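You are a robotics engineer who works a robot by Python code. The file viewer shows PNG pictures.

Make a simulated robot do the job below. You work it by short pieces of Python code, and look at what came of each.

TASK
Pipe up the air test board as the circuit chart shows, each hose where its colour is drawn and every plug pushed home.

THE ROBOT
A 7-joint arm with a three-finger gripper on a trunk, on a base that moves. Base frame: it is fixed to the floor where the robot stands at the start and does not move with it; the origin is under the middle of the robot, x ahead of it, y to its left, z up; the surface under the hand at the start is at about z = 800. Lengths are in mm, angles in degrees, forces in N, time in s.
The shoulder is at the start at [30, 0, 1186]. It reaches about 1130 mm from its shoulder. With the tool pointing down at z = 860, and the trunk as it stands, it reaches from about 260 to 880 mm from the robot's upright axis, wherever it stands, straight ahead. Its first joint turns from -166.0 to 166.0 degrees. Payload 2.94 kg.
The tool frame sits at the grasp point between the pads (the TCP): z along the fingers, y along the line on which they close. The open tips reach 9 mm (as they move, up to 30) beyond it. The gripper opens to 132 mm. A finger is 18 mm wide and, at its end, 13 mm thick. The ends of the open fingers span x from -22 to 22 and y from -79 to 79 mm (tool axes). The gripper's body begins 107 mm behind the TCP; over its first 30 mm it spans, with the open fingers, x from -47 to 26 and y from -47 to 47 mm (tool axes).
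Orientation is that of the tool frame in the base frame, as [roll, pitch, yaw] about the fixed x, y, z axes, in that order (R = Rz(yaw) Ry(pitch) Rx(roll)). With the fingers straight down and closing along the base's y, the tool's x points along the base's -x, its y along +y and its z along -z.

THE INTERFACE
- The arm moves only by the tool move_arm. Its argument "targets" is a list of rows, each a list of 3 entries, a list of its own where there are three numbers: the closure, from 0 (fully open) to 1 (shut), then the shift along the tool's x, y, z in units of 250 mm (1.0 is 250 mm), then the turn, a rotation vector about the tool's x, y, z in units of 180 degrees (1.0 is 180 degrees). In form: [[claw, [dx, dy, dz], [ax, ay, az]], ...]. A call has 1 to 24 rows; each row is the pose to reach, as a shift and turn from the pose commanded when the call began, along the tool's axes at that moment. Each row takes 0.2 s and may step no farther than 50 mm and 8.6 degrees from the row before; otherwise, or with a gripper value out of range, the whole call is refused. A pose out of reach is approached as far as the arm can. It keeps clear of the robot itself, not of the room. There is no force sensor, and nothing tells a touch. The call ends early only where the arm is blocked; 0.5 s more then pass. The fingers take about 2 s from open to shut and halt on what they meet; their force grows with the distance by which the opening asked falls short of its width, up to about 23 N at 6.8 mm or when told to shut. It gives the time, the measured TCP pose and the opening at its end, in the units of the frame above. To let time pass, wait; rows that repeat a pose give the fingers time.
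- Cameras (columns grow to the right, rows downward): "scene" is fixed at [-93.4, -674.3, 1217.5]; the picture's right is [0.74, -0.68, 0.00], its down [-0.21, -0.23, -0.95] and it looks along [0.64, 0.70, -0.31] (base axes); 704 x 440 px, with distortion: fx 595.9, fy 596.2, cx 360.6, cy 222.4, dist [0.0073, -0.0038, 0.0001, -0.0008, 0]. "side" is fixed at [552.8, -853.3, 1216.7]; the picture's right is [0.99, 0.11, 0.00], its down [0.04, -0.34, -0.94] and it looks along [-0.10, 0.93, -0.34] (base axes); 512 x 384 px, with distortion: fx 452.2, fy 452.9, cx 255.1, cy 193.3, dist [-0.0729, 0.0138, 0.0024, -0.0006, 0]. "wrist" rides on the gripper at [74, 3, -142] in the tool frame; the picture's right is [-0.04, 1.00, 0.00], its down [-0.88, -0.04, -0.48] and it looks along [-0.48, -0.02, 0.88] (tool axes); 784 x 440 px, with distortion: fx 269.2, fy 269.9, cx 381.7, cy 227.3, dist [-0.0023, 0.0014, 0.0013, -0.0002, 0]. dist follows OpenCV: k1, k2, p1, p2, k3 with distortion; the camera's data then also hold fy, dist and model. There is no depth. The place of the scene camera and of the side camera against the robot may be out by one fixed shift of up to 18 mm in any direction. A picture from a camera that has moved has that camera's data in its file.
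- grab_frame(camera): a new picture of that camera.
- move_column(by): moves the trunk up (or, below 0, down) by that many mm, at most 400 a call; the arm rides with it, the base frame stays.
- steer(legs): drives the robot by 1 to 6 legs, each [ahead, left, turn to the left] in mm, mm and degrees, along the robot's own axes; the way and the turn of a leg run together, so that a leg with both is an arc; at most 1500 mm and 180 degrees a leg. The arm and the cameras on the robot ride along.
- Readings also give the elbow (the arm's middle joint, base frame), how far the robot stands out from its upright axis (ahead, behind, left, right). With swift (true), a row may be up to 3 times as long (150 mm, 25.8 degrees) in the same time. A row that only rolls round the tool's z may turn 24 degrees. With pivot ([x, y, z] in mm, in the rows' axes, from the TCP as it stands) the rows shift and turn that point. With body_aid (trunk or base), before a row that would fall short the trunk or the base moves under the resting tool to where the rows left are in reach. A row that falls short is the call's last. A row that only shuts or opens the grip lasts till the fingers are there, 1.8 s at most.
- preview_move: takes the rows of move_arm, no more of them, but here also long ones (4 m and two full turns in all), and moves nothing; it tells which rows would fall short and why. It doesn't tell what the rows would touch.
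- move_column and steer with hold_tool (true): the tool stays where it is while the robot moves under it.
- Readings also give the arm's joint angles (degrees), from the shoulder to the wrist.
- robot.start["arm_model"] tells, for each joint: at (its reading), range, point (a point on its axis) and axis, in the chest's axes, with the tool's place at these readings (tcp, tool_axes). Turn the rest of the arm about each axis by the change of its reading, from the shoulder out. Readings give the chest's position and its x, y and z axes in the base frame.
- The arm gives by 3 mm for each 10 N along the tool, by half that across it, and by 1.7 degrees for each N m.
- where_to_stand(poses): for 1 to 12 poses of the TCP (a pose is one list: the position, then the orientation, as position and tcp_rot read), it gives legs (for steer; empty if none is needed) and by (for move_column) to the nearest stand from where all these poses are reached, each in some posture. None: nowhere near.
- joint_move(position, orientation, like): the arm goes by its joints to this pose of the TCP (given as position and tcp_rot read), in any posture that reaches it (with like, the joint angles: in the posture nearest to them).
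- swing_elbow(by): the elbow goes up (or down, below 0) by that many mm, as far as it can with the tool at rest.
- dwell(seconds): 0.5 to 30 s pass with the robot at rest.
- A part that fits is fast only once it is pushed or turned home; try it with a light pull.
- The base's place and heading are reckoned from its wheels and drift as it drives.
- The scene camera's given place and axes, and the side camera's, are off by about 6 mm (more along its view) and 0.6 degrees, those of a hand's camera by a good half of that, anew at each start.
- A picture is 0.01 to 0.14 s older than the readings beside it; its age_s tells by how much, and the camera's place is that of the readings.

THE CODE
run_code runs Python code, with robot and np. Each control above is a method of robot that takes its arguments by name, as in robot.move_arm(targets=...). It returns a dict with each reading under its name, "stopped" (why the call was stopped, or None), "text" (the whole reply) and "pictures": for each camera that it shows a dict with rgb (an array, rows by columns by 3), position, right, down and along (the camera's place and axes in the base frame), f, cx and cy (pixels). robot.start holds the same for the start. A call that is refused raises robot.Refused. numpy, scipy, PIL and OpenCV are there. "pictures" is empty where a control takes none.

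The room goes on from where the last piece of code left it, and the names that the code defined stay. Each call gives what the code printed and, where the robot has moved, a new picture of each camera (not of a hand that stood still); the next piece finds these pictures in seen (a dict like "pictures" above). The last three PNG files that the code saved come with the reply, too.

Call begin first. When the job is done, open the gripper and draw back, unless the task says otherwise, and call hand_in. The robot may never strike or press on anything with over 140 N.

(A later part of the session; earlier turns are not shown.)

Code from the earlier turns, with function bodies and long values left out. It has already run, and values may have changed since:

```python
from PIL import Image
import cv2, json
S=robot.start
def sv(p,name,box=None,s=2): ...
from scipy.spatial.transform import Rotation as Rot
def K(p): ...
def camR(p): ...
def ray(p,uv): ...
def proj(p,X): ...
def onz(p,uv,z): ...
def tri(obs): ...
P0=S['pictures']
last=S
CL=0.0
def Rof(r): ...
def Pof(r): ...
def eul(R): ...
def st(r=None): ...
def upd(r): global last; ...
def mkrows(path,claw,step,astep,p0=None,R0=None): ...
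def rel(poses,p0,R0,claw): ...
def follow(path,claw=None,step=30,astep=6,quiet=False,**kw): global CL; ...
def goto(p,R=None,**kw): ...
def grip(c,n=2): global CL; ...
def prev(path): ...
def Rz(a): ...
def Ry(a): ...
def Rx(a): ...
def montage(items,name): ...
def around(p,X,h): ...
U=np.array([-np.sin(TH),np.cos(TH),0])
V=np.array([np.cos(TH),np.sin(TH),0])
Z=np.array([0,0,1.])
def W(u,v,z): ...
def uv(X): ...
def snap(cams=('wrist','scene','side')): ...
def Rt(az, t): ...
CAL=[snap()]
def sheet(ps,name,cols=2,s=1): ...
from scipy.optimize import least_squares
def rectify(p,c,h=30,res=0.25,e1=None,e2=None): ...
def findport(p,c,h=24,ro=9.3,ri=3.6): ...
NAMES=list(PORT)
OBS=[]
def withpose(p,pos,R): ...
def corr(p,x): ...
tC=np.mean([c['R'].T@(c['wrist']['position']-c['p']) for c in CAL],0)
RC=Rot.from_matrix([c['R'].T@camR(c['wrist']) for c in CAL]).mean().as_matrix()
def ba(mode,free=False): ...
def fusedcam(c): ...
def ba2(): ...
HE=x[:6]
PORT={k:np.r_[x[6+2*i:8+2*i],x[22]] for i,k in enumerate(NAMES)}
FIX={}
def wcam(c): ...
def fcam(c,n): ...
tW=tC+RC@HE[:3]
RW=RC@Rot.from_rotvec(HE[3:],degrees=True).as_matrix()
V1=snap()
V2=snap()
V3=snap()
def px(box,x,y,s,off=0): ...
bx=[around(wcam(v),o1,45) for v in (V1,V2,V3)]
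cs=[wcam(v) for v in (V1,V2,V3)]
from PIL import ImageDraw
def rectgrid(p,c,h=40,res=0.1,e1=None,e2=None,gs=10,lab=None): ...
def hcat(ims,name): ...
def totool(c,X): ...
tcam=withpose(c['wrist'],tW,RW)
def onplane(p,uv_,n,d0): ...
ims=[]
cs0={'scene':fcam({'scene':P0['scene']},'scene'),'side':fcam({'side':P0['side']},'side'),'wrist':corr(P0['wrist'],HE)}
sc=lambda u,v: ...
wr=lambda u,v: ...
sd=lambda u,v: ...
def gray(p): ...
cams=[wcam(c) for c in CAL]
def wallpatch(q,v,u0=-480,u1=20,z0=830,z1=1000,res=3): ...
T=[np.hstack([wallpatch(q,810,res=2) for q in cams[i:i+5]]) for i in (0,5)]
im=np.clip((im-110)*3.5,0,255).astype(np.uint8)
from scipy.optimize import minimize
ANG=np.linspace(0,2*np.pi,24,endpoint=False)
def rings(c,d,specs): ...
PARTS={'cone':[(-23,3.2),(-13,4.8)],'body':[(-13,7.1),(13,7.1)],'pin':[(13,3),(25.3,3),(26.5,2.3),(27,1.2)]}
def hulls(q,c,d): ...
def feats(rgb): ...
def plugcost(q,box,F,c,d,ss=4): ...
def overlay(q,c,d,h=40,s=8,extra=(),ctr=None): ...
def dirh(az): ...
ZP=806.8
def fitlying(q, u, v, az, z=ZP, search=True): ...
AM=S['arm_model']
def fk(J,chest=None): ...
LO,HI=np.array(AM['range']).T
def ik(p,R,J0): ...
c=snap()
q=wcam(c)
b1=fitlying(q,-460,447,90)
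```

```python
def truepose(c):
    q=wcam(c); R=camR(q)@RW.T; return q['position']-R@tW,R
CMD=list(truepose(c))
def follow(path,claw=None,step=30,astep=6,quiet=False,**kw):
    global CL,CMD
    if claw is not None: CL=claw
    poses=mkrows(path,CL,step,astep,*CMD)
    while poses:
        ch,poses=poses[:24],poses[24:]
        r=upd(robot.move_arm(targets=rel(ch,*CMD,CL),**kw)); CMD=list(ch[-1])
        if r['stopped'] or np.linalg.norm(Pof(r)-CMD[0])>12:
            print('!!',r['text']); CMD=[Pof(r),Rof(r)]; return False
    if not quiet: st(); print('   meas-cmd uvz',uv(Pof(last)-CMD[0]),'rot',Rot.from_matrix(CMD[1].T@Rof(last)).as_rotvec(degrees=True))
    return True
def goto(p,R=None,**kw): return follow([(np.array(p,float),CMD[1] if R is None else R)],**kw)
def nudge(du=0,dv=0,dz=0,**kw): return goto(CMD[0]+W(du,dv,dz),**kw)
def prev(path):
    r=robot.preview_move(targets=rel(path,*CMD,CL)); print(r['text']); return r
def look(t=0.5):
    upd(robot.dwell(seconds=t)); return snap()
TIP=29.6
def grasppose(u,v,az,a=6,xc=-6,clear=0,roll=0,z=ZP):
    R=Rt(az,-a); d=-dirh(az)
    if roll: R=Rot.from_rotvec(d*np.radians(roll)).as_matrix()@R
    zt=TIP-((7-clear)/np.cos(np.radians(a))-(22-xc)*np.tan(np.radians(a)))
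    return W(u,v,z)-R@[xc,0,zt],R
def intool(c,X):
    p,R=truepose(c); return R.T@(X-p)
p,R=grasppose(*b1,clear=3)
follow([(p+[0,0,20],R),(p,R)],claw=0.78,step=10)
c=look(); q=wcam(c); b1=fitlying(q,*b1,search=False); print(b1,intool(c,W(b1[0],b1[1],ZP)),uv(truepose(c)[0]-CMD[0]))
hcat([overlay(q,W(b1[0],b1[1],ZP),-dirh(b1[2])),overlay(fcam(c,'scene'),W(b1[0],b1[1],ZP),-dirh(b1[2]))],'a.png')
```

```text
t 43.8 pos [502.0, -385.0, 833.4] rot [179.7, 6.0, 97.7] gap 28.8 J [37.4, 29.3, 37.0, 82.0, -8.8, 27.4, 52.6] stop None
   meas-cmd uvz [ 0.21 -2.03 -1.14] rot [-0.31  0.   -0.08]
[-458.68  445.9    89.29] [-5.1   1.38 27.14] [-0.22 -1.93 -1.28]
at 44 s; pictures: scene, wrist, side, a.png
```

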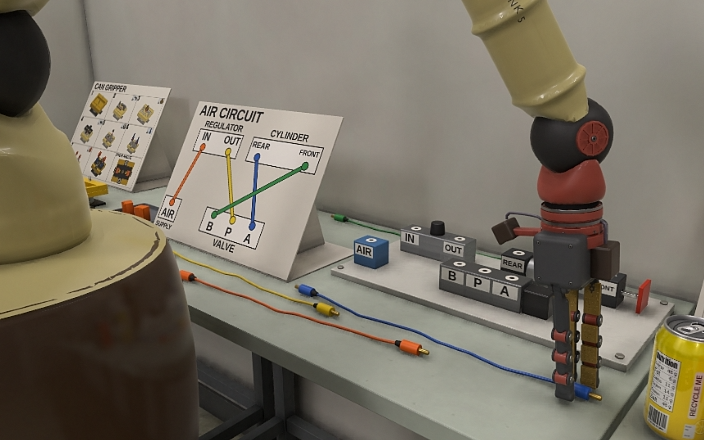

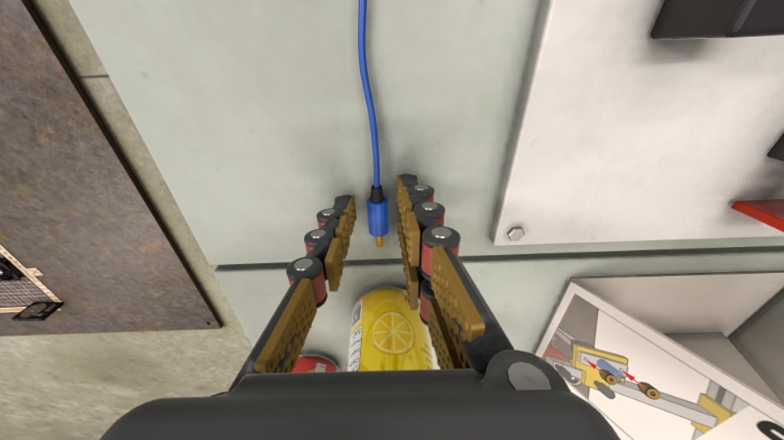

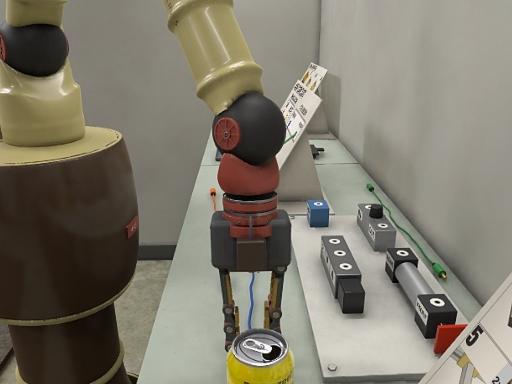

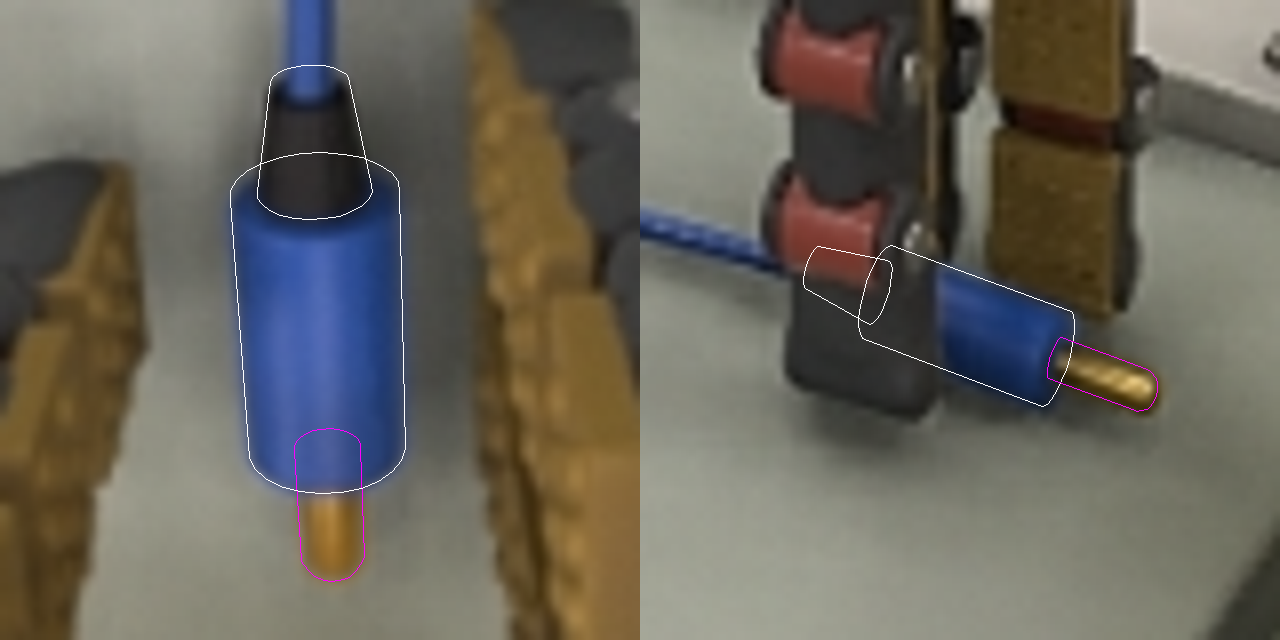

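```python
views=[(cs[0],[-251.5,403.4,95.4]),(cs[1],[-252,404.7,95.5]),(cs[2],[-252.2,404.3,95.5]),(q,list(b1))]
def setparts(L,r,lc,lp):
    h=L/2; PARTS.update({'cone':[(-h-lc,3.2),(-h,4.8)],'body':[(-h,r),(h,r)],'pin':[(h,3),(h+lp-1.7,3),(h+lp-.5,2.3),(h+lp,1.2)]})
data=[]
for qq,x in views:
    P=proj(qq,rings(W(x[0],x[1],ZP),-dirh(x[2]),[(-26,10),(31,10)])); box=np.r_[np.floor(P.min(0))-2,np.ceil(P.max(0))+2].astype(int)
    data.append((qq,box,feats(np.array(Image.fromarray(qq['rgb']).crop(tuple(box)))),x[2]))
def f(x):
    setparts(*x[:4]); return sum(plugcost(qq,box,F,W(x[4+2*i],x[5+2*i],ZP),-dirh(az),ss=6) for i,(qq,box,F,az) in enumerate(data))
x=np.r_[25,7,10,14,np.ravel([v[1][:2] for v in views])]
for it in range(2): x=minimize(f,x,method='Nelder-Mead',options=dict(initial_simplex=x+np.r_[np.zeros((1,12)),np.eye(12)*.8],xatol=.05,fatol=1e-2,maxfev=1500)).x
print(x); setparts(*x[:4])
hcat([overlay(qq,W(x[4+2*i],x[5+2*i],ZP),-dirh(az),h=36,s=7) for i,(qq,box,F,az) in enumerate(data)],'a.png')
```

```text
[  26.09    7.19   21.29   13.62 -251.64  403.43 -252.17  404.69 -252.38  404.27 -458.69  445.89]
at 44 s; pictures: none, as the robot has not moved
```

```python
setparts(25.6,7.1,9.7,13.8)
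hcat([overlay(qq,W(x[4+2*i],x[5+2*i],ZP),-dirh(az),h=36,s=7) for i,(qq,box,F,az) in enumerate(data)],'d.png')
import os; print(os.listdir('.'))
```

```text
['now.json', '.link', '.new', 'a.png', '.mark', 'c.png', '.shown', 'd.png', 'printed.txt', 'pics', 'b.png']
at 44 s; pictures: none, as the robot has not moved
```

View /workdir/runs/start0/d.png

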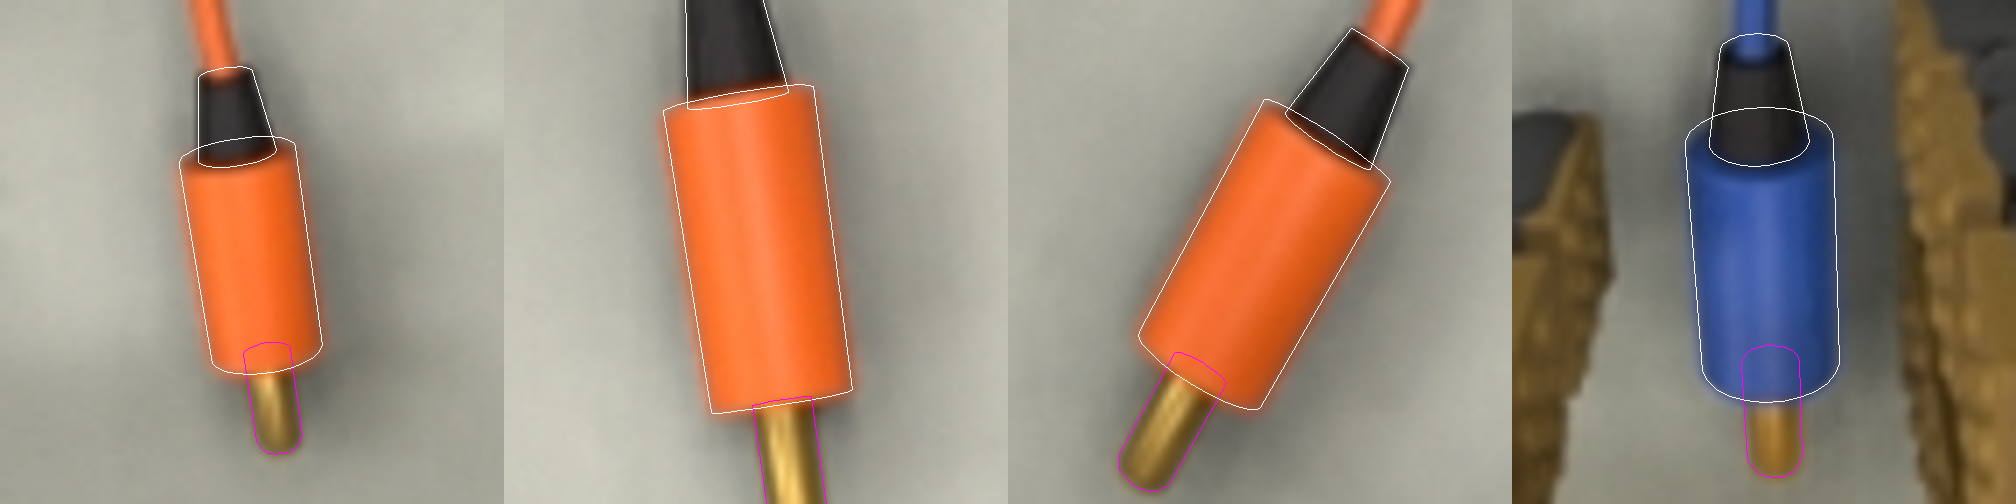

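```python
setparts(25.8,7.1,9.7,13.9)
def tmove(dx=0,dy=0,dz=0,**kw): return goto(CMD[0]+CMD[1]@[dx,dy,dz],**kw)
tmove(0.7,1.4,1.7)
c=look(); q=wcam(c); b1=fitlying(q,*b1,search=False); print(b1,intool(c,W(b1[0],b1[1],ZP)),uv(truepose(c)[0]-CMD[0]))
G0=c
grip(0.86,2); grip(1.0,4)
c=look(); q=wcam(c); G1=c; print(intool(c,W(b1[0],b1[1],ZP)),uv(truepose(c)[0]-CMD[0]))
hcat([overlay(wcam(G0),W(b1[0],b1[1],ZP),-dirh(b1[2])),overlay(q,W(b1[0],b1[1],ZP),-dirh(b1[2])),overlay(fcam(c,'scene'),W(b1[0],b1[1],ZP),-dirh(b1[2]))],'a.png')
```

```text
t 44.8 pos [505.1, -385.0, 831.9] rot [179.7, 6.0, 97.7] gap 28.8 J [37.3, 29.6, 36.9, 81.6, -8.8, 27.4, 52.7] stop None
   meas-cmd uvz [-0.73 -0.36 -0.87] rot [-0.31  0.   -0.08]
[-458.69  446.61   89.8 ] [-5.54 -0.14 25.77] [-0.45 -1.06 -0.92]
t 46.3 pos [505.1, -384.9, 832.6] rot [179.7, 6.0, 97.7] gap 17.7 J [37.3, 29.6, 36.9, 81.7, -8.7, 27.4, 52.6] stop None
t 47.9 pos [505.4, -385.2, 832.7] rot [179.8, 5.9, 97.7] gap 14.7 J [37.3, 29.7, 36.9, 81.6, -8.7, 27.5, 52.5] stop None
[-5.1  -0.88 26.53] [-0.84 -0.33 -0.1 ]
at 48 s; pictures: scene, wrist, side, a.png
```

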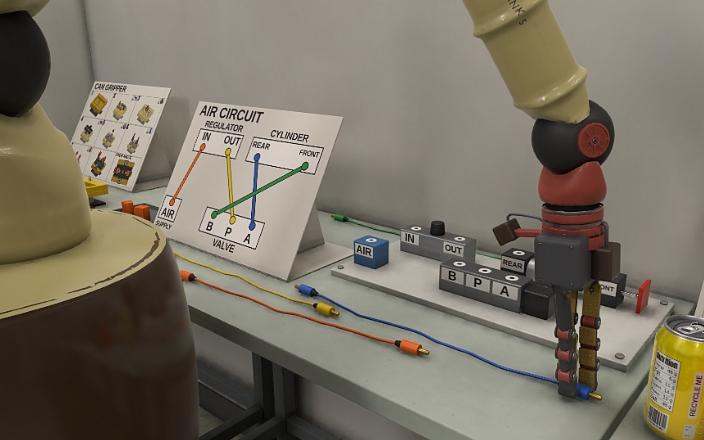

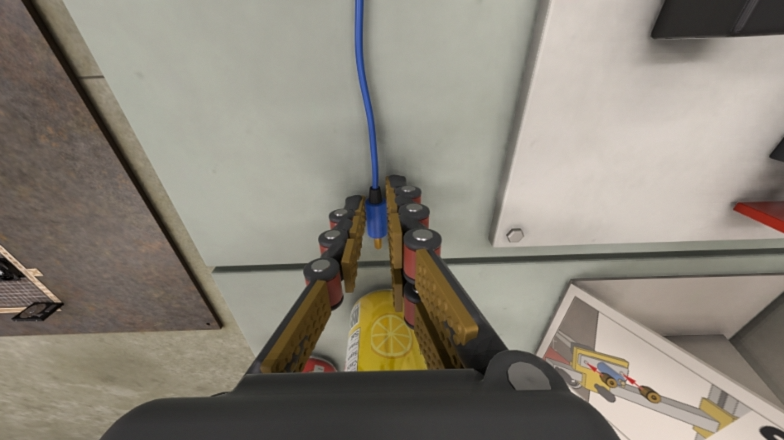

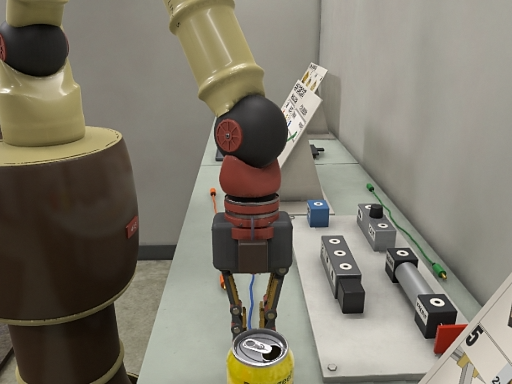

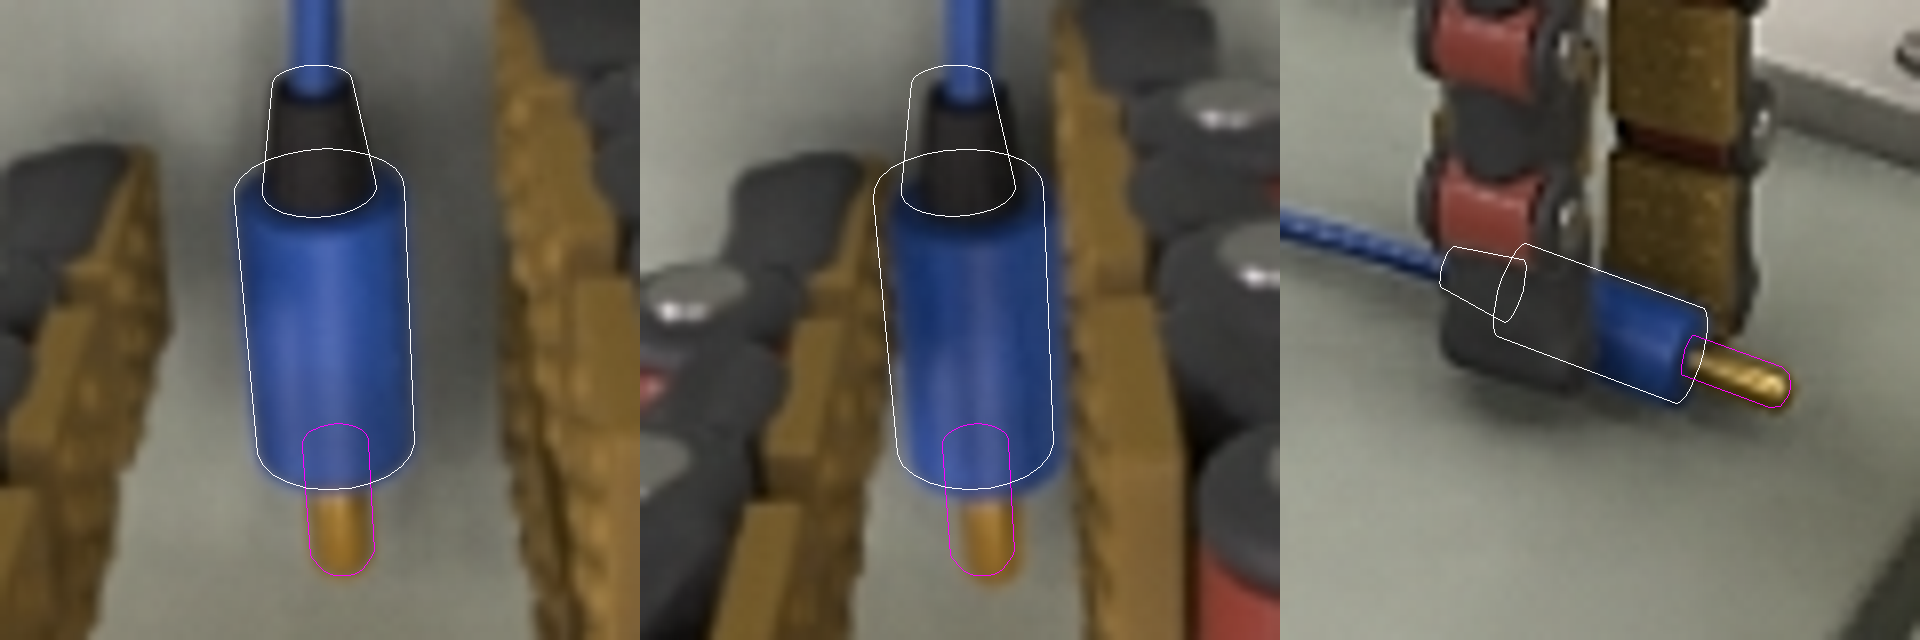

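```python
PC=np.array([-5.7,0.2,26.2]); PD=np.array([-np.cos(np.radians(6)),0,np.sin(np.radians(6))])
nudge(dz=15,step=5); nudge(du=30,dz=70,step=20)
c=look(); G2=c
def tc(c): return withpose(c['wrist'],tW,RW)
def inworld(c,pc=None,pd=None):
    p,R=truepose(c); return p+R@(PC if pc is None else pc),R@(PD if pd is None else pd)
hcat([overlay(tc(G1),PC,PD),overlay(tc(c),PC,PD),overlay(fcam(c,'scene'),*inworld(c))],'a.png')
def plugpose(X,az,t):
    R=Rt(az,t); return np.array(X,float)-R@PC,R
def simul(path,J=None,step=40,astep=10,every=1):
    J=last['joint angles'] if J is None else J
    for i,(p,R) in enumerate(mkrows(path,0,step,astep,*CMD)):
        J,e=ik(p,R,J)
        if i%every==0: P=fk(J)[2]; print(np.round(J),round(e,1),'tcp',np.round(uv(p)),'wrist',np.round(uv(P[5])),'elbow',np.round(uv(P[3])))
    return J
path=[plugpose(W(-350,480,980),90,-6),plugpose(W(-300,520,980),70,30),plugpose(W(-290,560,980),35,60),plugpose(W(-298,590,980),0,84)]
simul(path); prev(path);
```

```text
t 49.4 pos [505.6, -384.1, 845.2] rot [179.8, 5.9, 97.7] gap 14.7 J [37.3, 28.5, 36.4, 82.1, -8.3, 28.8, 52.2] stop None
   meas-cmd uvz [ 0.1   0.26 -2.57] rot [-0.21  0.1  -0.08]
t 50.7 pos [500.2, -354.9, 918.0] rot [179.8, 5.9, 97.7] gap 14.7 J [35.2, 19.7, 35.2, 87.9, -7.6, 33.1, 53.3] stop None
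   meas-cmd uvz [-0.24 -1.08  0.23] rot [-0.21  0.1  -0.08]
[33. 18. 35. 89. -8. 35. 56.] 0.0 tcp [-400.  456.  940.] wrist [-372.  456. 1206.] elbow [-183.  236. 1503.]
[31. 15. 34. 90. -8. 37. 58.] 0.0 tcp [-381.  464.  962.] wrist [-353.  464. 1228.] elbow [-166.  231. 1516.]
[29. 13. 33. 91. -8. 39. 59.] 0.0 tcp [-361.  472.  984.] wrist [-333.  472. 1250.] elbow [-150.  225. 1529.]
[26. 11. 32. 92. -8. 41. 61.] 0.0 tcp [-342.  480. 1005.] wrist [-314.  480. 1272.] elbow [-135.  218. 1540.]
[29. 13. 31. 90.  2. 45. 56.] 0.0 tcp [-335.  487. 1005.] wrist [-340.  482. 1273.] elbow [-148.  223. 1534.]
[31. 16. 30. 88. 10. 50. 52.] 0.0 tcp [-328.  495. 1005.] wrist [-366.  482. 1271.] elbow [-163.  227. 1527.]
[33. 18. 30. 86. 18. 54. 50.] 0.0 tcp [-321.  502. 1006.] wrist [-390.  480. 1264.] elbow [-178.  231. 1518.]
[34. 21. 29. 84. 25. 58. 48.] 0.0 tcp [-314.  510. 1006.] wrist [-413.  477. 1252.] elbow [-193.  235. 1508.]
[36. 23. 29. 82. 31. 63. 47.] 0.0 tcp [-308.  517. 1006.] wrist [-434.  471. 1238.] elbow [-208.  238. 1497.]
[39. 23. 31. 83. 39. 62. 45.] 0.0 tcp [-306.  522. 1004.] wrist [-444.  446. 1221.] elbow [-217.  230. 1493.]
[41. 22. 33. 85. 48. 62. 43.] 0.0 tcp [-305.  528. 1003.] wrist [-449.  421. 1202.] elbow [-225.  223. 1489.]
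[43. 22. 35. 86. 57. 62. 40.] 0.0 tcp [-304.  533. 1001.] wrist [-450.  397. 1180.] elbow [-231.  216. 1483.]
[44. 21. 37. 88. 66. 62. 37.] 0.0 tcp [-302.  538. 1000.] wrist [-445.  374. 1157.] elbow [-237.  211. 1477.]
[45. 21. 40. 89. 76. 63. 34.] 0.0 tcp [-301.  544.  998.] wrist [-434.  353. 1132.] elbow [-241.  208. 1469.]
[45. 19. 44. 92. 86. 63. 27.] 0.0 tcp [-301.  548.  996.] wrist [-412.  333. 1110.] elbow [-239.  204. 1464.]
[45. 17. 48. 93. 98. 65. 21.] 0.0 tcp [-300.  552.  994.] wrist [-387.  317. 1088.] elbow [-236.  203. 1457.]
[ 44.  16.  52.  95. 109.  68.  15.] 0.0 tcp [-299.  556.  992.] wrist [-359.  305. 1064.] elbow [-232.  206. 1446.]
[ 42.  16.  55.  96. 120.  73.  10.] 0.0 tcp [-298.  560.  990.] wrist [-329.  299. 1040.] elbow [-228.  214. 1433.]
[ 40.  17.  58.  96. 131.  78.   7.] 0.0 tcp [-298.  565.  988.] wrist [-298.  298. 1016.] elbow [-221.  228. 1418.]
every row is in reach
at 51 s; pictures: scene, wrist, side, a.png
```

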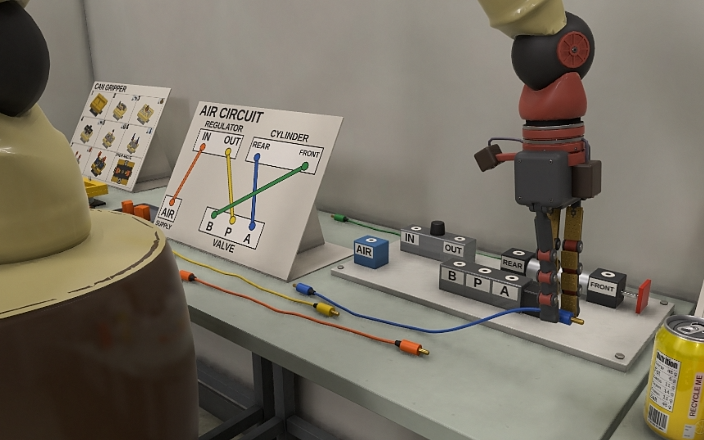

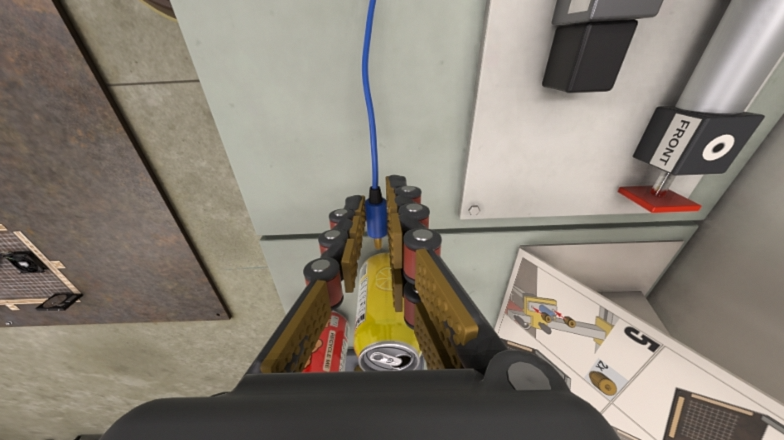

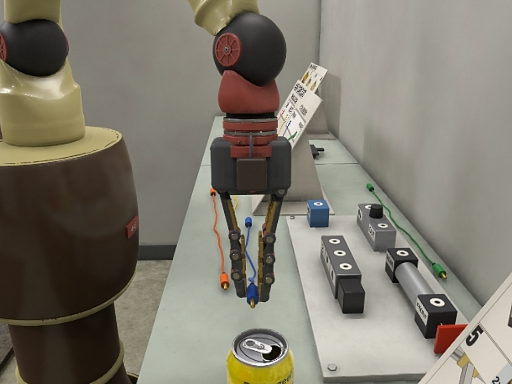

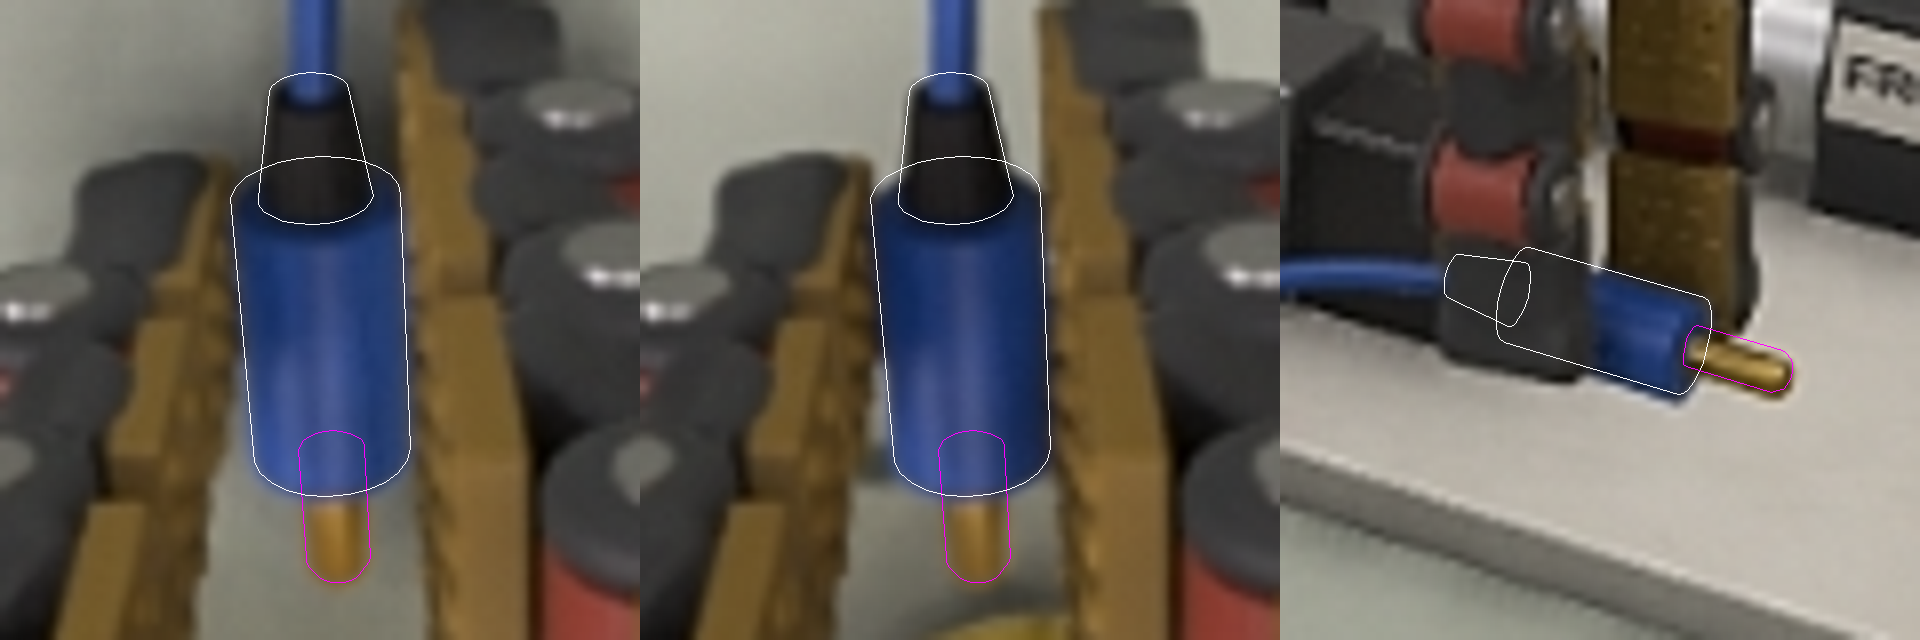

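```python
path=[plugpose(W(-350,470,930),90,-6),plugpose(W(-290,500,940),70,30),plugpose(W(-280,540,945),35,60),plugpose(W(-298,590,940),0,84)]
follow(path,step=25,astep=5)
c=look(1.0); G3=c
hcat([overlay(tc(c),PC,PD),overlay(fcam(c,'side'),*inworld(c),h=32,s=10),overlay(fcam(c,'scene'),*inworld(c),h=32,s=10)],'a.png')
```

```text
t 58.3 pos [600.5, -216.6, 946.8] rot [178.9, -83.8, 9.2] gap 14.7 J [39.9, 23.3, 58.7, 93.0, 131.6, 80.7, 3.5] stop None
   meas-cmd uvz [ 0.72  0.49 -1.61] rot [ 0.19 -0.2  -0.14]
at 59 s; pictures: scene, wrist, side, a.png
```

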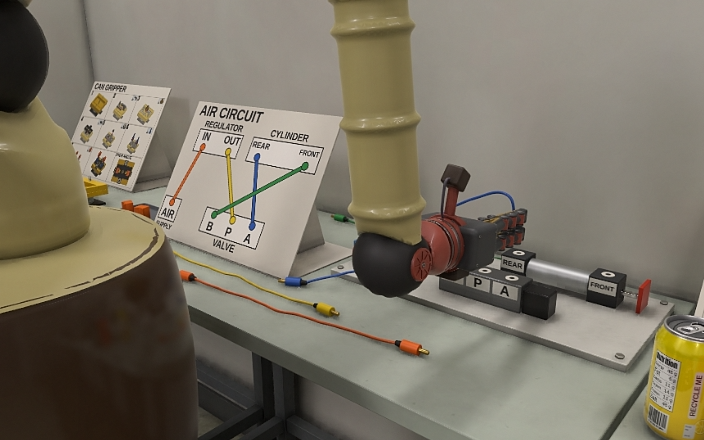

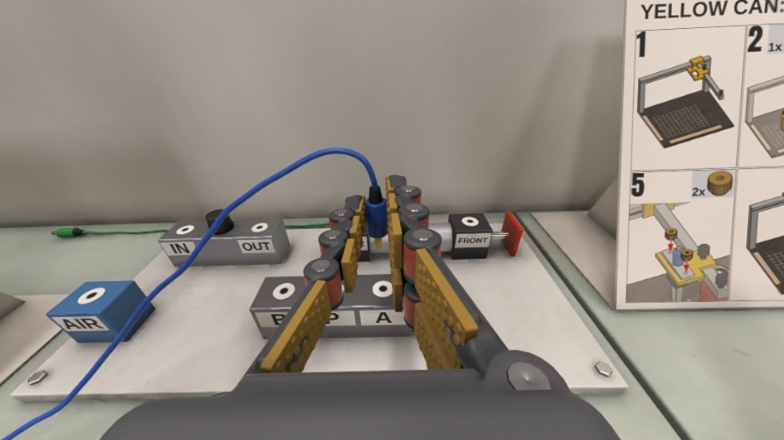

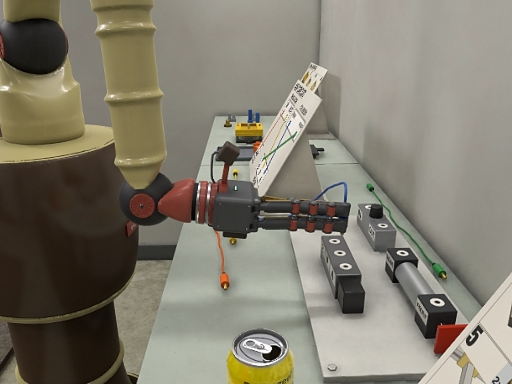

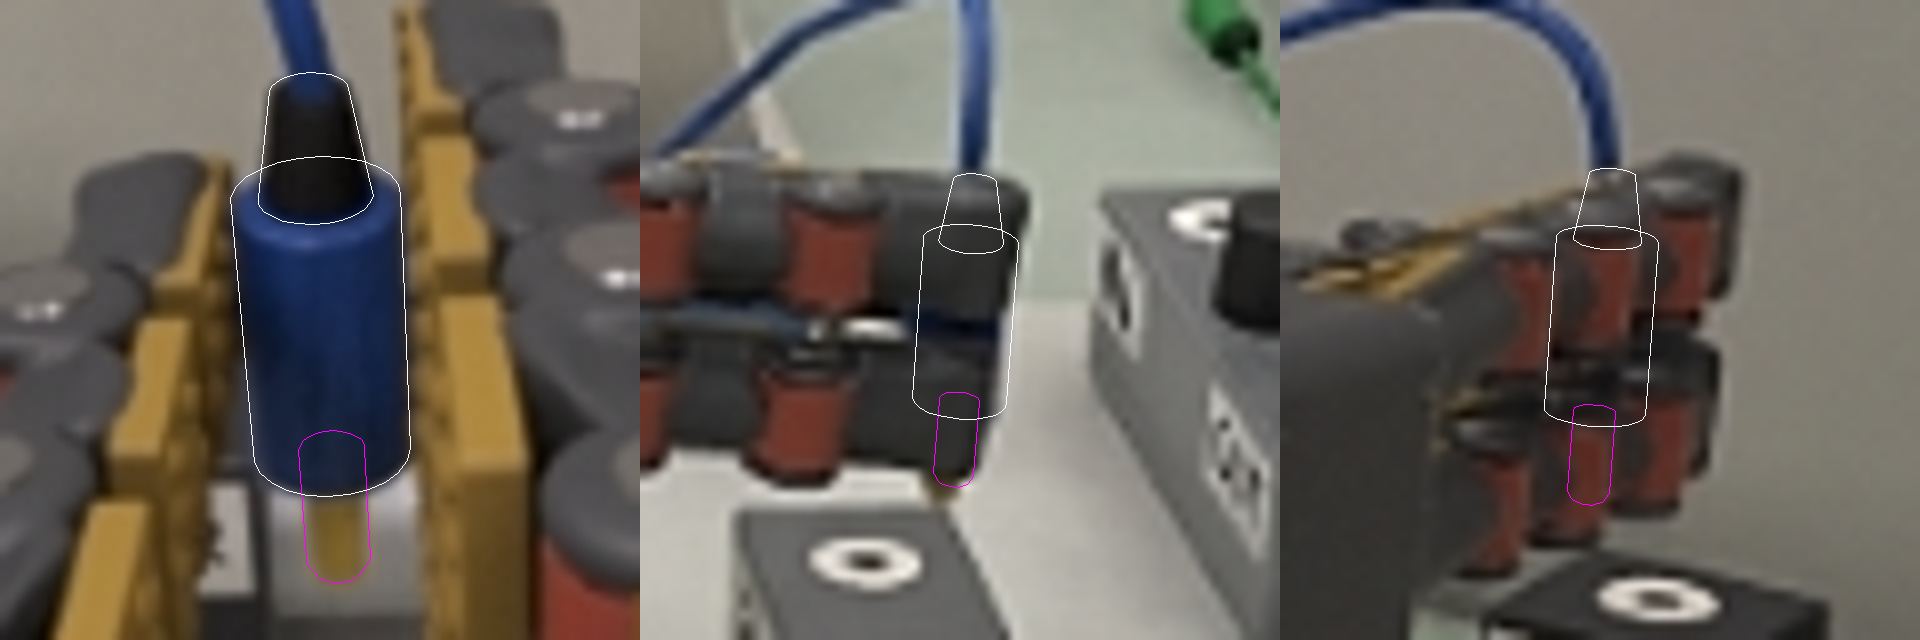

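```python
CAL2=[G3,V3,G2]
for X,az in [(W(-298,570,925),0),(W(-230,580,935),10),(W(-298,597,915),0)]:
    goto(*plugpose(X,az,84),step=20,astep=4); CAL2.append(look(0.8))
n0=len(CAL); CAL+=CAL2
def detect(c,names=None,thr=0.85,h=19):
    q=wcam(c); out=[]
    for k in (names or NAMES):
        X=PORT[k]; u_=proj(q,X)
        if (X-q['position'])@q['along']<50 or not(12<u_[0]<772 and 12<u_[1]<428): continue
        Y,s,im=findport(q,X,h=h)
        if s>thr: out.append((k,proj(q,Y),s,Y))
    return out
for i in range(n0,len(CAL)):
    for k,o,s,Y in detect(CAL[i]):
        OBS.append((i,k,o,s)); print(i,k,round(s,2),uv(Y-PORT[k])[:2])
x=ba2()
for i,k in enumerate(NAMES): print(k,uv(np.r_[x[6+2*i:8+2*i],x[22]]))
```

```text
t 60.2 pos [579.3, -220.5, 932.1] rot [178.6, -83.8, 9.6] gap 14.7 J [42.2, 24.6, 59.9, 92.6, 129.4, 82.2, 1.9] stop None
   meas-cmd uvz [-0.23 -1.04 -1.31] rot [ 0.29 -0.2  -0.18]
t 62.2 pos [581.7, -155.1, 942.2] rot [179.5, -84.1, 18.3] gap 14.7 J [38.6, 23.1, 59.8, 94.3, 123.4, 82.6, 2.2] stop None
   meas-cmd uvz [ 0.64 -0.03 -1.21] rot [-0.1   0.1  -0.04]
t 64.2 pos [607.3, -218.1, 921.7] rot [-178.1, -84.0, 6.2] gap 14.7 J [39.4, 27.4, 59.0, 89.5, 132.0, 81.5, 3.2] stop None
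   meas-cmd uvz [-1.7   0.02 -1.71] rot [0.21 0.   0.18]
10 AIR 0.93 [1.89 4.22]
10 IN 0.93 [1.84 5.2 ]
10 OUT 0.93 [1.01 5.17]
10 B 0.94 [0.41 4.16]
10 A 0.93 [-0.02  4.21]
10 FRONT 0.95 [-1.08  4.94]
11 B 0.96 [-1.13 -0.76]
11 P 0.96 [-1.05 -0.83]
11 REAR 0.97 [-1.06 -1.1 ]
12 FRONT 0.96 [-1.01  0.51]
13 AIR 0.94 [1.94 3.61]
13 IN 0.93 [1.65 4.31]
13 OUT 0.93 [0.94 4.34]
13 B 0.94 [0.48 3.52]
13 A 0.91 [0.22 3.51]
13 FRONT 0.95 [-0.94  4.11]
14 AIR 0.93 [2.38 3.47]
14 IN 0.93 [2.15 4.34]
14 FRONT 0.95 [-0.98  4.12]
15 AIR 0.93 [2.09 3.77]
15 IN 0.93 [2.01 4.68]
15 OUT 0.93 [1.13 4.6 ]
15 B 0.94 [0.35 3.71]
15 A 0.93 [-0.11  3.91]
15 FRONT 0.95 [-0.85  4.42]
rms 0.046724303161754195 he [ 4.43 -0.27 -3.13  0.18 -0.12 -0.13] sd [0.19 0.18 0.46 0.03 0.03 0.04 0.3  0.44 0.36]
[0.4  0.33 0.46 0.03 0.04 0.03]
AIR [-28.48 597.98 856.32]
IN [-51.87 702.8  856.32]
OUT [-145.94  702.4   856.32]
B [-208.5   597.14  856.32]
P [-253.32  596.91  856.32]
A [-298.26  596.67  856.32]
REAR [-258.87  701.81  856.32]
FRONT [-403.76  701.05  856.32]
at 65 s; pictures: scene, wrist, side
```

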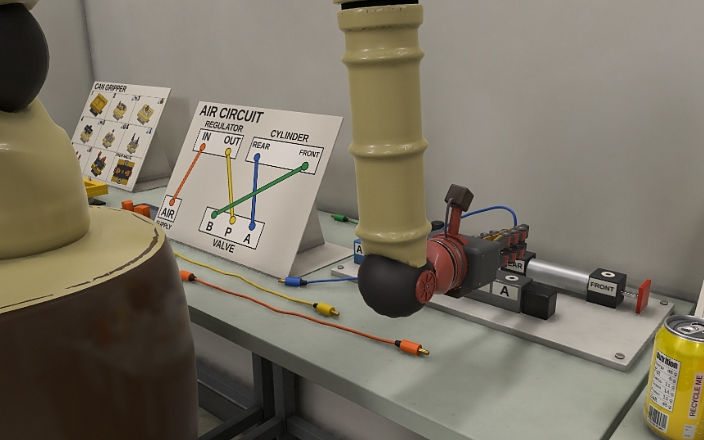

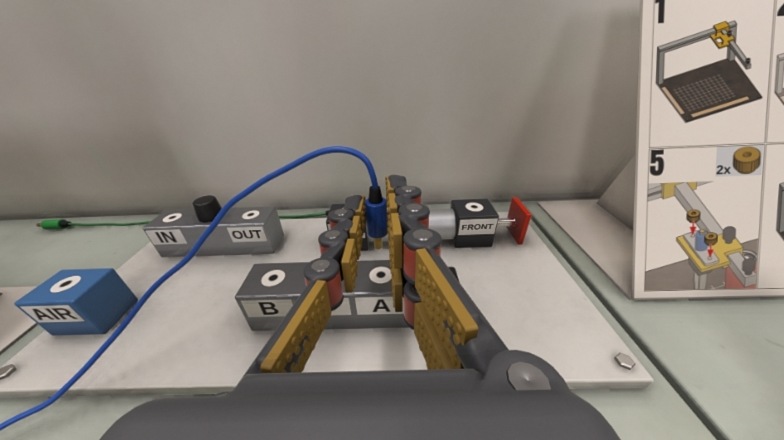

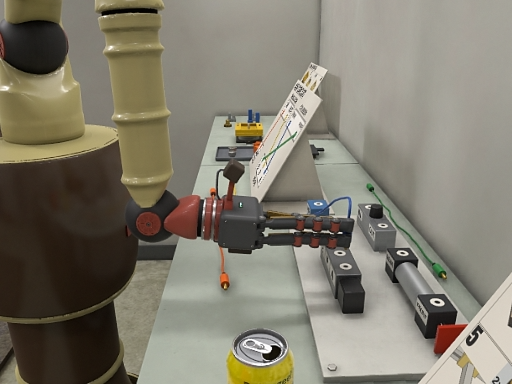

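```python
HE=x[:6].copy(); oldP=dict(PORT); PORT={k:np.r_[x[6+2*i:8+2*i],x[22]] for i,k in enumerate(NAMES)}
tW0,RW0=tW,RW
tW=tC+RC@HE[:3]; RW=RC@Rot.from_rotvec(HE[3:],degrees=True).as_matrix(); print(tW-tW0)
for cam in FIX:
    p=P0[cam]; q=corr(p,FIX[cam]); ob={k:proj(q,oldP[k]) for k in NAMES}
    s=least_squares(lambda x:np.concatenate([(proj(corr(p,x),PORT[k])-ob[k])/.1 for k in ob]+[x[:3]/12,x[3:]/.6]),FIX[cam]); FIX[cam]=s.x; print(cam,s.x)
bxs=[(wcam(V1),px(bx[0],309,333,7)),(wcam(V2),px(bx[1],949,338,7,630)),(wcam(V3),px(bx[2],1566,327,7,1260)),(fcam(CAL[1],'scene'),sc(810,803)[1]),(fcam(CAL[1],'side'),sd(297,640)[1])]
print(uv(tri(bxs)[0]))
ZP=808.6
def fitlying(q,u,v,az,z=None,search=True,_f=fitlying): return _f(q,u,v,az,ZP if z is None else z,search)
b=fitlying(wcam(G0),*b1,search=False); print(b,intool(G0,W(b[0],b[1],ZP)))
def locate(c,names=None):
    q0=wcam(c); D=detect(c,names,h=17)
    if not D: print('no ports'); return truepose(c)
    s=least_squares(lambda x:np.concatenate([(proj(corr(q0,x),PORT[k])-o)/.08 for k,o,_,_ in D]+[x[:3]/.45,x[3:]/.05]),np.zeros(6),loss='soft_l1')
    q=corr(q0,s.x); R=camR(q)@RW.T; c['q']=q
    print('  ports',[d[0] for d in D],'res',np.abs(s.fun[:2*len(D)]*.08).max().round(2))
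    return q['position']-R@tW,R
PC=np.array([-5.3,0.2,24.2])
ims=[]
for c in CAL[-3:]:
    p,R=locate(c); print(uv(p+R@(PC+26.8*PD)-PORT['A']))
    ims.append(overlay(fcam(c,'side'),p+R@PC,R@PD,h=24,s=12))
hcat([overlay(tc(c),PC,PD,h=36)]+ims,'a.png')
```

```text
[ 0.37 -0.02 -2.24]
scene [ 3.75 10.32 12.55  0.48 -0.28  0.22]
side [ 3.97  8.6   5.91 -0.05  0.07  0.22]
[-251.75  403.85  808.27]
[-458.44  446.56   89.74] [-5.47 -0.19 23.96]
  ports ['AIR', 'IN', 'OUT', 'B', 'A', 'FRONT'] res 0.27
[  0.89 -30.11  40.54]
  ports ['AIR', 'IN', 'FRONT'] res 0.03
[ 68.34 -19.24  50.6 ]
  ports ['AIR', 'IN', 'OUT', 'B', 'A', 'FRONT'] res 0.1
[ 0.08 -2.88 31.1 ]
at 65 s; pictures: none, as the robot has not moved
```

View /workdir/runs/start0/a.png

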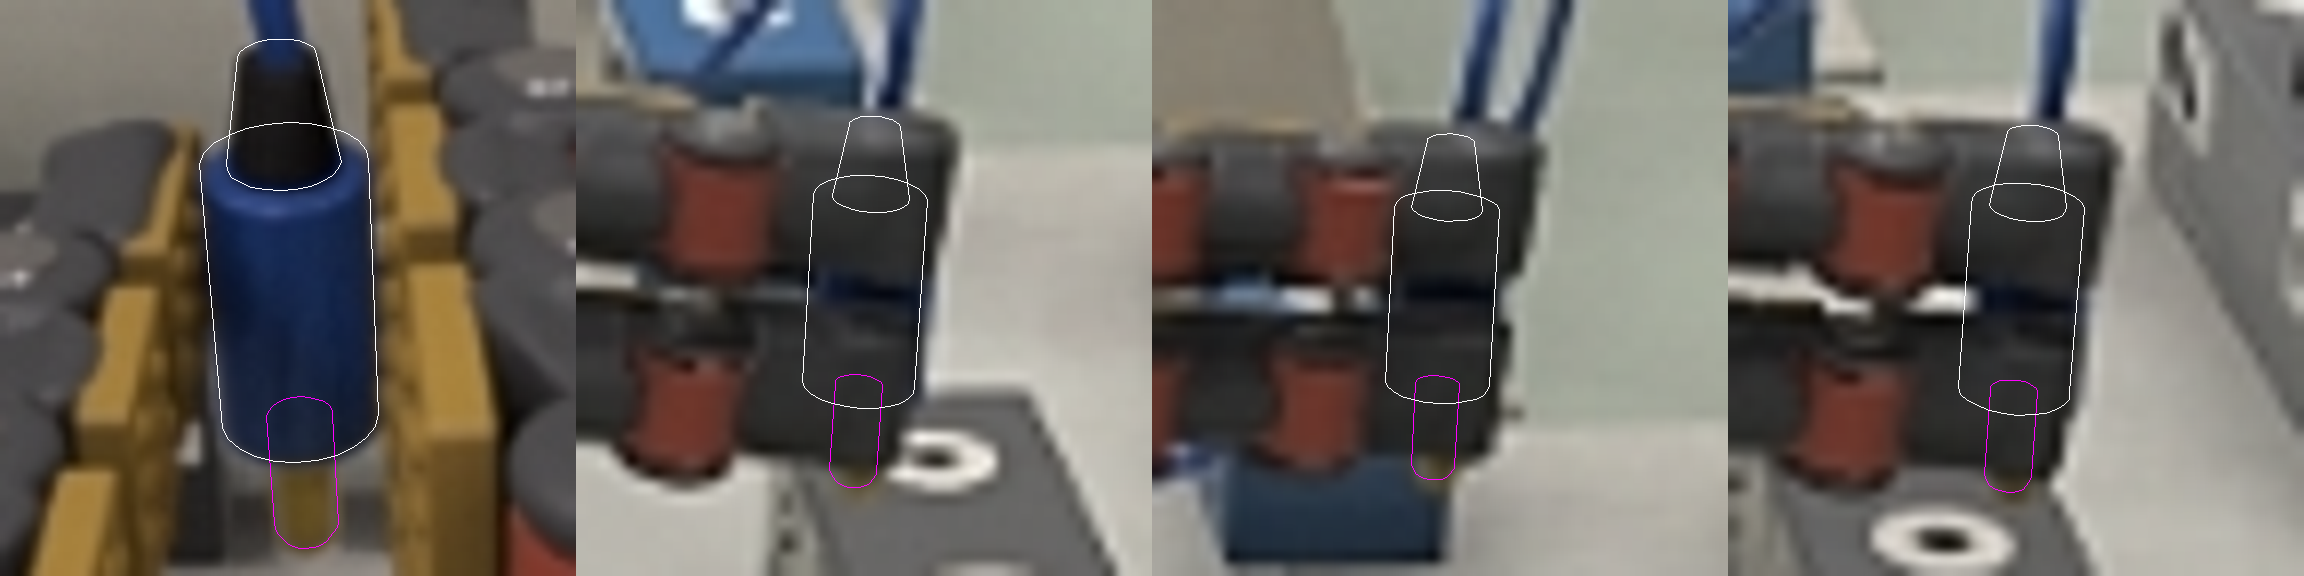

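```python
def setplug(pc,a,b=0):
    global PC,PD
    PC=np.array(pc,float); PD=np.array([-np.cos(np.radians(a)),np.sin(np.radians(b)),np.sin(np.radians(a))]); PD/=np.linalg.norm(PD)
setplug([-5.7,0.2,25.0],4.5)
def tipoff(c,k):
    p,R=locate(c); d=R@PD; o=uv(p+R@(PC+26.8*PD)-PORT[k]); print('  tip-port uvz',o,'tilt u,v',np.degrees(uv(d)[:2])); return o,p,R
def ring(k,r): return PORT[k]+r*np.c_[np.cos(ANG),np.sin(ANG),0*ANG]
def show(c,k,name='a.png',p=None,R=None):
    if p is None: p,R=locate(c)
    ex=[ring(k,9.3),ring(k,3.3)]
    hcat([overlay(c.get('q',wcam(c)),p+R@PC,R@PD,h=36,s=9,extra=ex,ctr=p+R@(PC+12*PD)),overlay(fcam(c,'side'),p+R@PC,R@PD,h=27,s=12,extra=ex)],name)
def hover(k,az,h,n=2):
    t=90-np.degrees(np.arcsin(PD[2]))
    goto(*plugpose(PORT[k]+[0,0,26.8+h+3],az,t),step=10,astep=3)
    for i in range(n):
        c=look(); o,p,R=tipoff(c,k); e=np.array([0,0,h])-o
        if np.abs(e[:2]).max()<0.35 and abs(e[2])<1: return c,p,R
        nudge(*e,quiet=True)
    c=look(); o,p,R=tipoff(c,k); return c,p,R
c,p,R=hover('A',0,4,3); show(c,'A',p=p,R=R)
```

```text
t 65.9 pos [608.7, -217.6, 896.9] rot [180.0, -85.5, 8.2] gap 14.7 J [39.2, 31.9, 59.9, 85.7, 132.6, 84.1, 1.7] stop None
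   meas-cmd uvz [-1.14  0.82 -0.86] rot [ 0.3  -0.   -0.02]
  ports ['AIR', 'IN', 'OUT', 'B', 'REAR', 'FRONT'] res 0.19
  tip-port uvz [-0.01 -0.5   6.71] tilt u,v [-0.   -0.04]
  ports ['AIR', 'IN', 'OUT', 'B', 'REAR', 'FRONT'] res 0.06
  tip-port uvz [-0.02 -0.43  2.9 ] tilt u,v [-0.01 -0.01]
  ports ['AIR', 'IN', 'OUT', 'B', 'REAR', 'FRONT'] res 0.05
  tip-port uvz [-0.35 -0.2   4.01] tilt u,v [-0.01 -0.02]
  ports ['AIR', 'IN', 'OUT', 'B', 'REAR', 'FRONT'] res 0.05
  tip-port uvz [0.68 0.34 4.06] tilt u,v [0.   0.03]
at 70 s; pictures: scene, wrist, side, a.png
```

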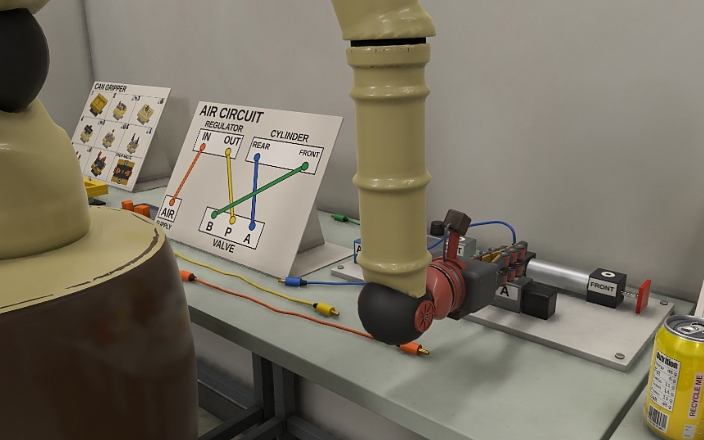

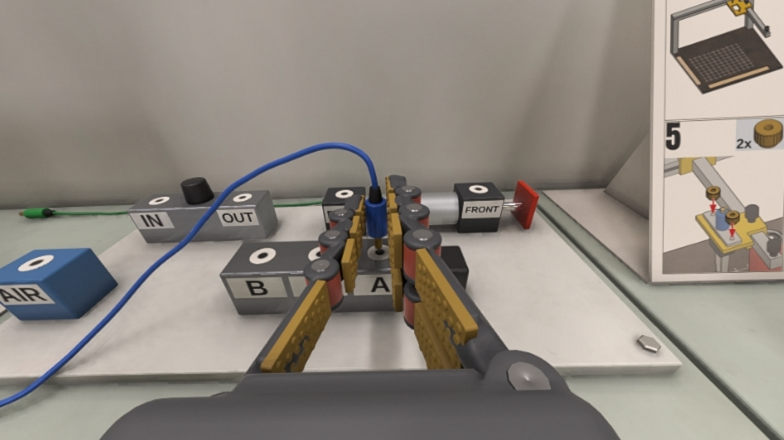

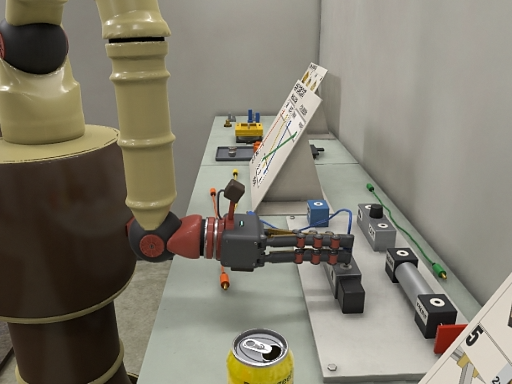

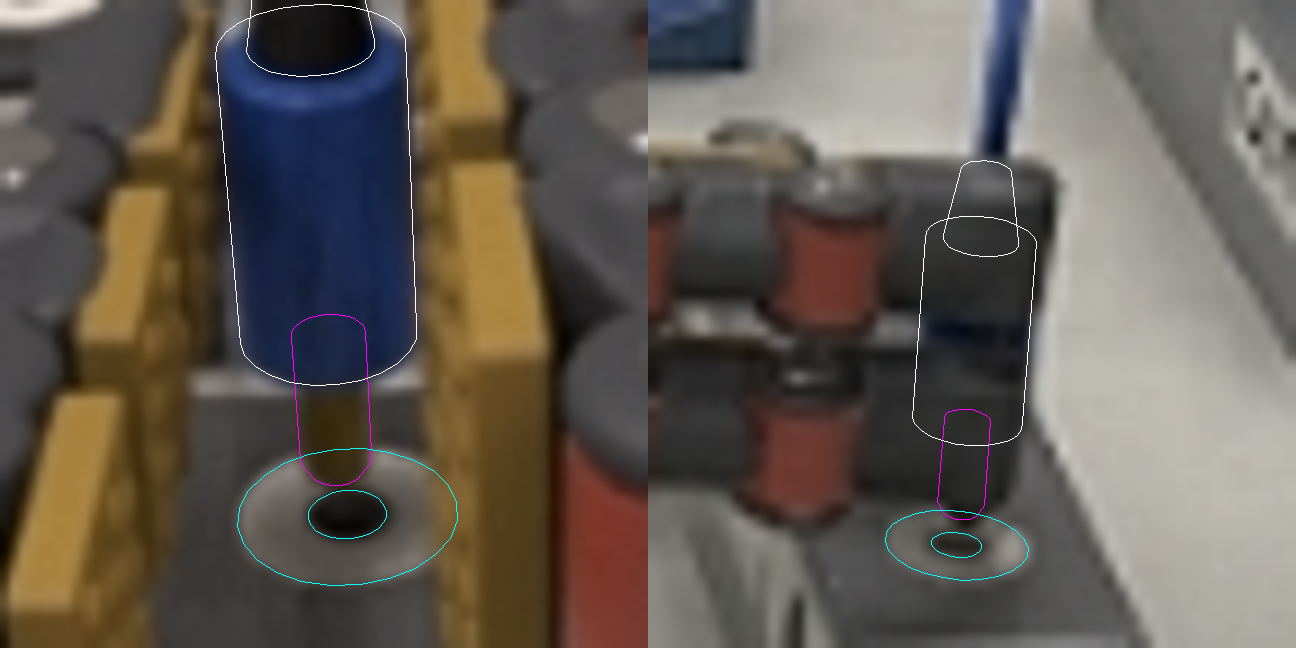

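```python
setplug([-6.3,0.2,25.9],5)
nudge(-0.6,-1.2,0,quiet=True); c=look(); o,p,R=tipoff(c,'A')
nudge(dz=-8,step=2); c=look(); o,p,R=tipoff(c,'A'); show(c,'A',p=p,R=R)
```

```text
ports ['AIR', 'IN', 'OUT', 'B', 'REAR', 'FRONT'] res 0.04
  tip-port uvz [-0.16  0.11  2.56] tilt u,v [-0.01  0.51]
t 71.7 pos [606.5, -217.5, 888.1] rot [177.8, -85.7, 10.2] gap 14.7 J [39.2, 33.4, 60.2, 84.5, 132.8, 84.6, 1.1] stop None
   meas-cmd uvz [-0.52 -1.28 -0.05] rot [ 0.09  0.2  -0.17]
  ports ['AIR', 'IN', 'OUT', 'B', 'REAR', 'FRONT'] res 0.06
  tip-port uvz [-0.23  0.08 -3.83] tilt u,v [-0.18  0.68]
at 72 s; pictures: scene, wrist, side, a.png
```

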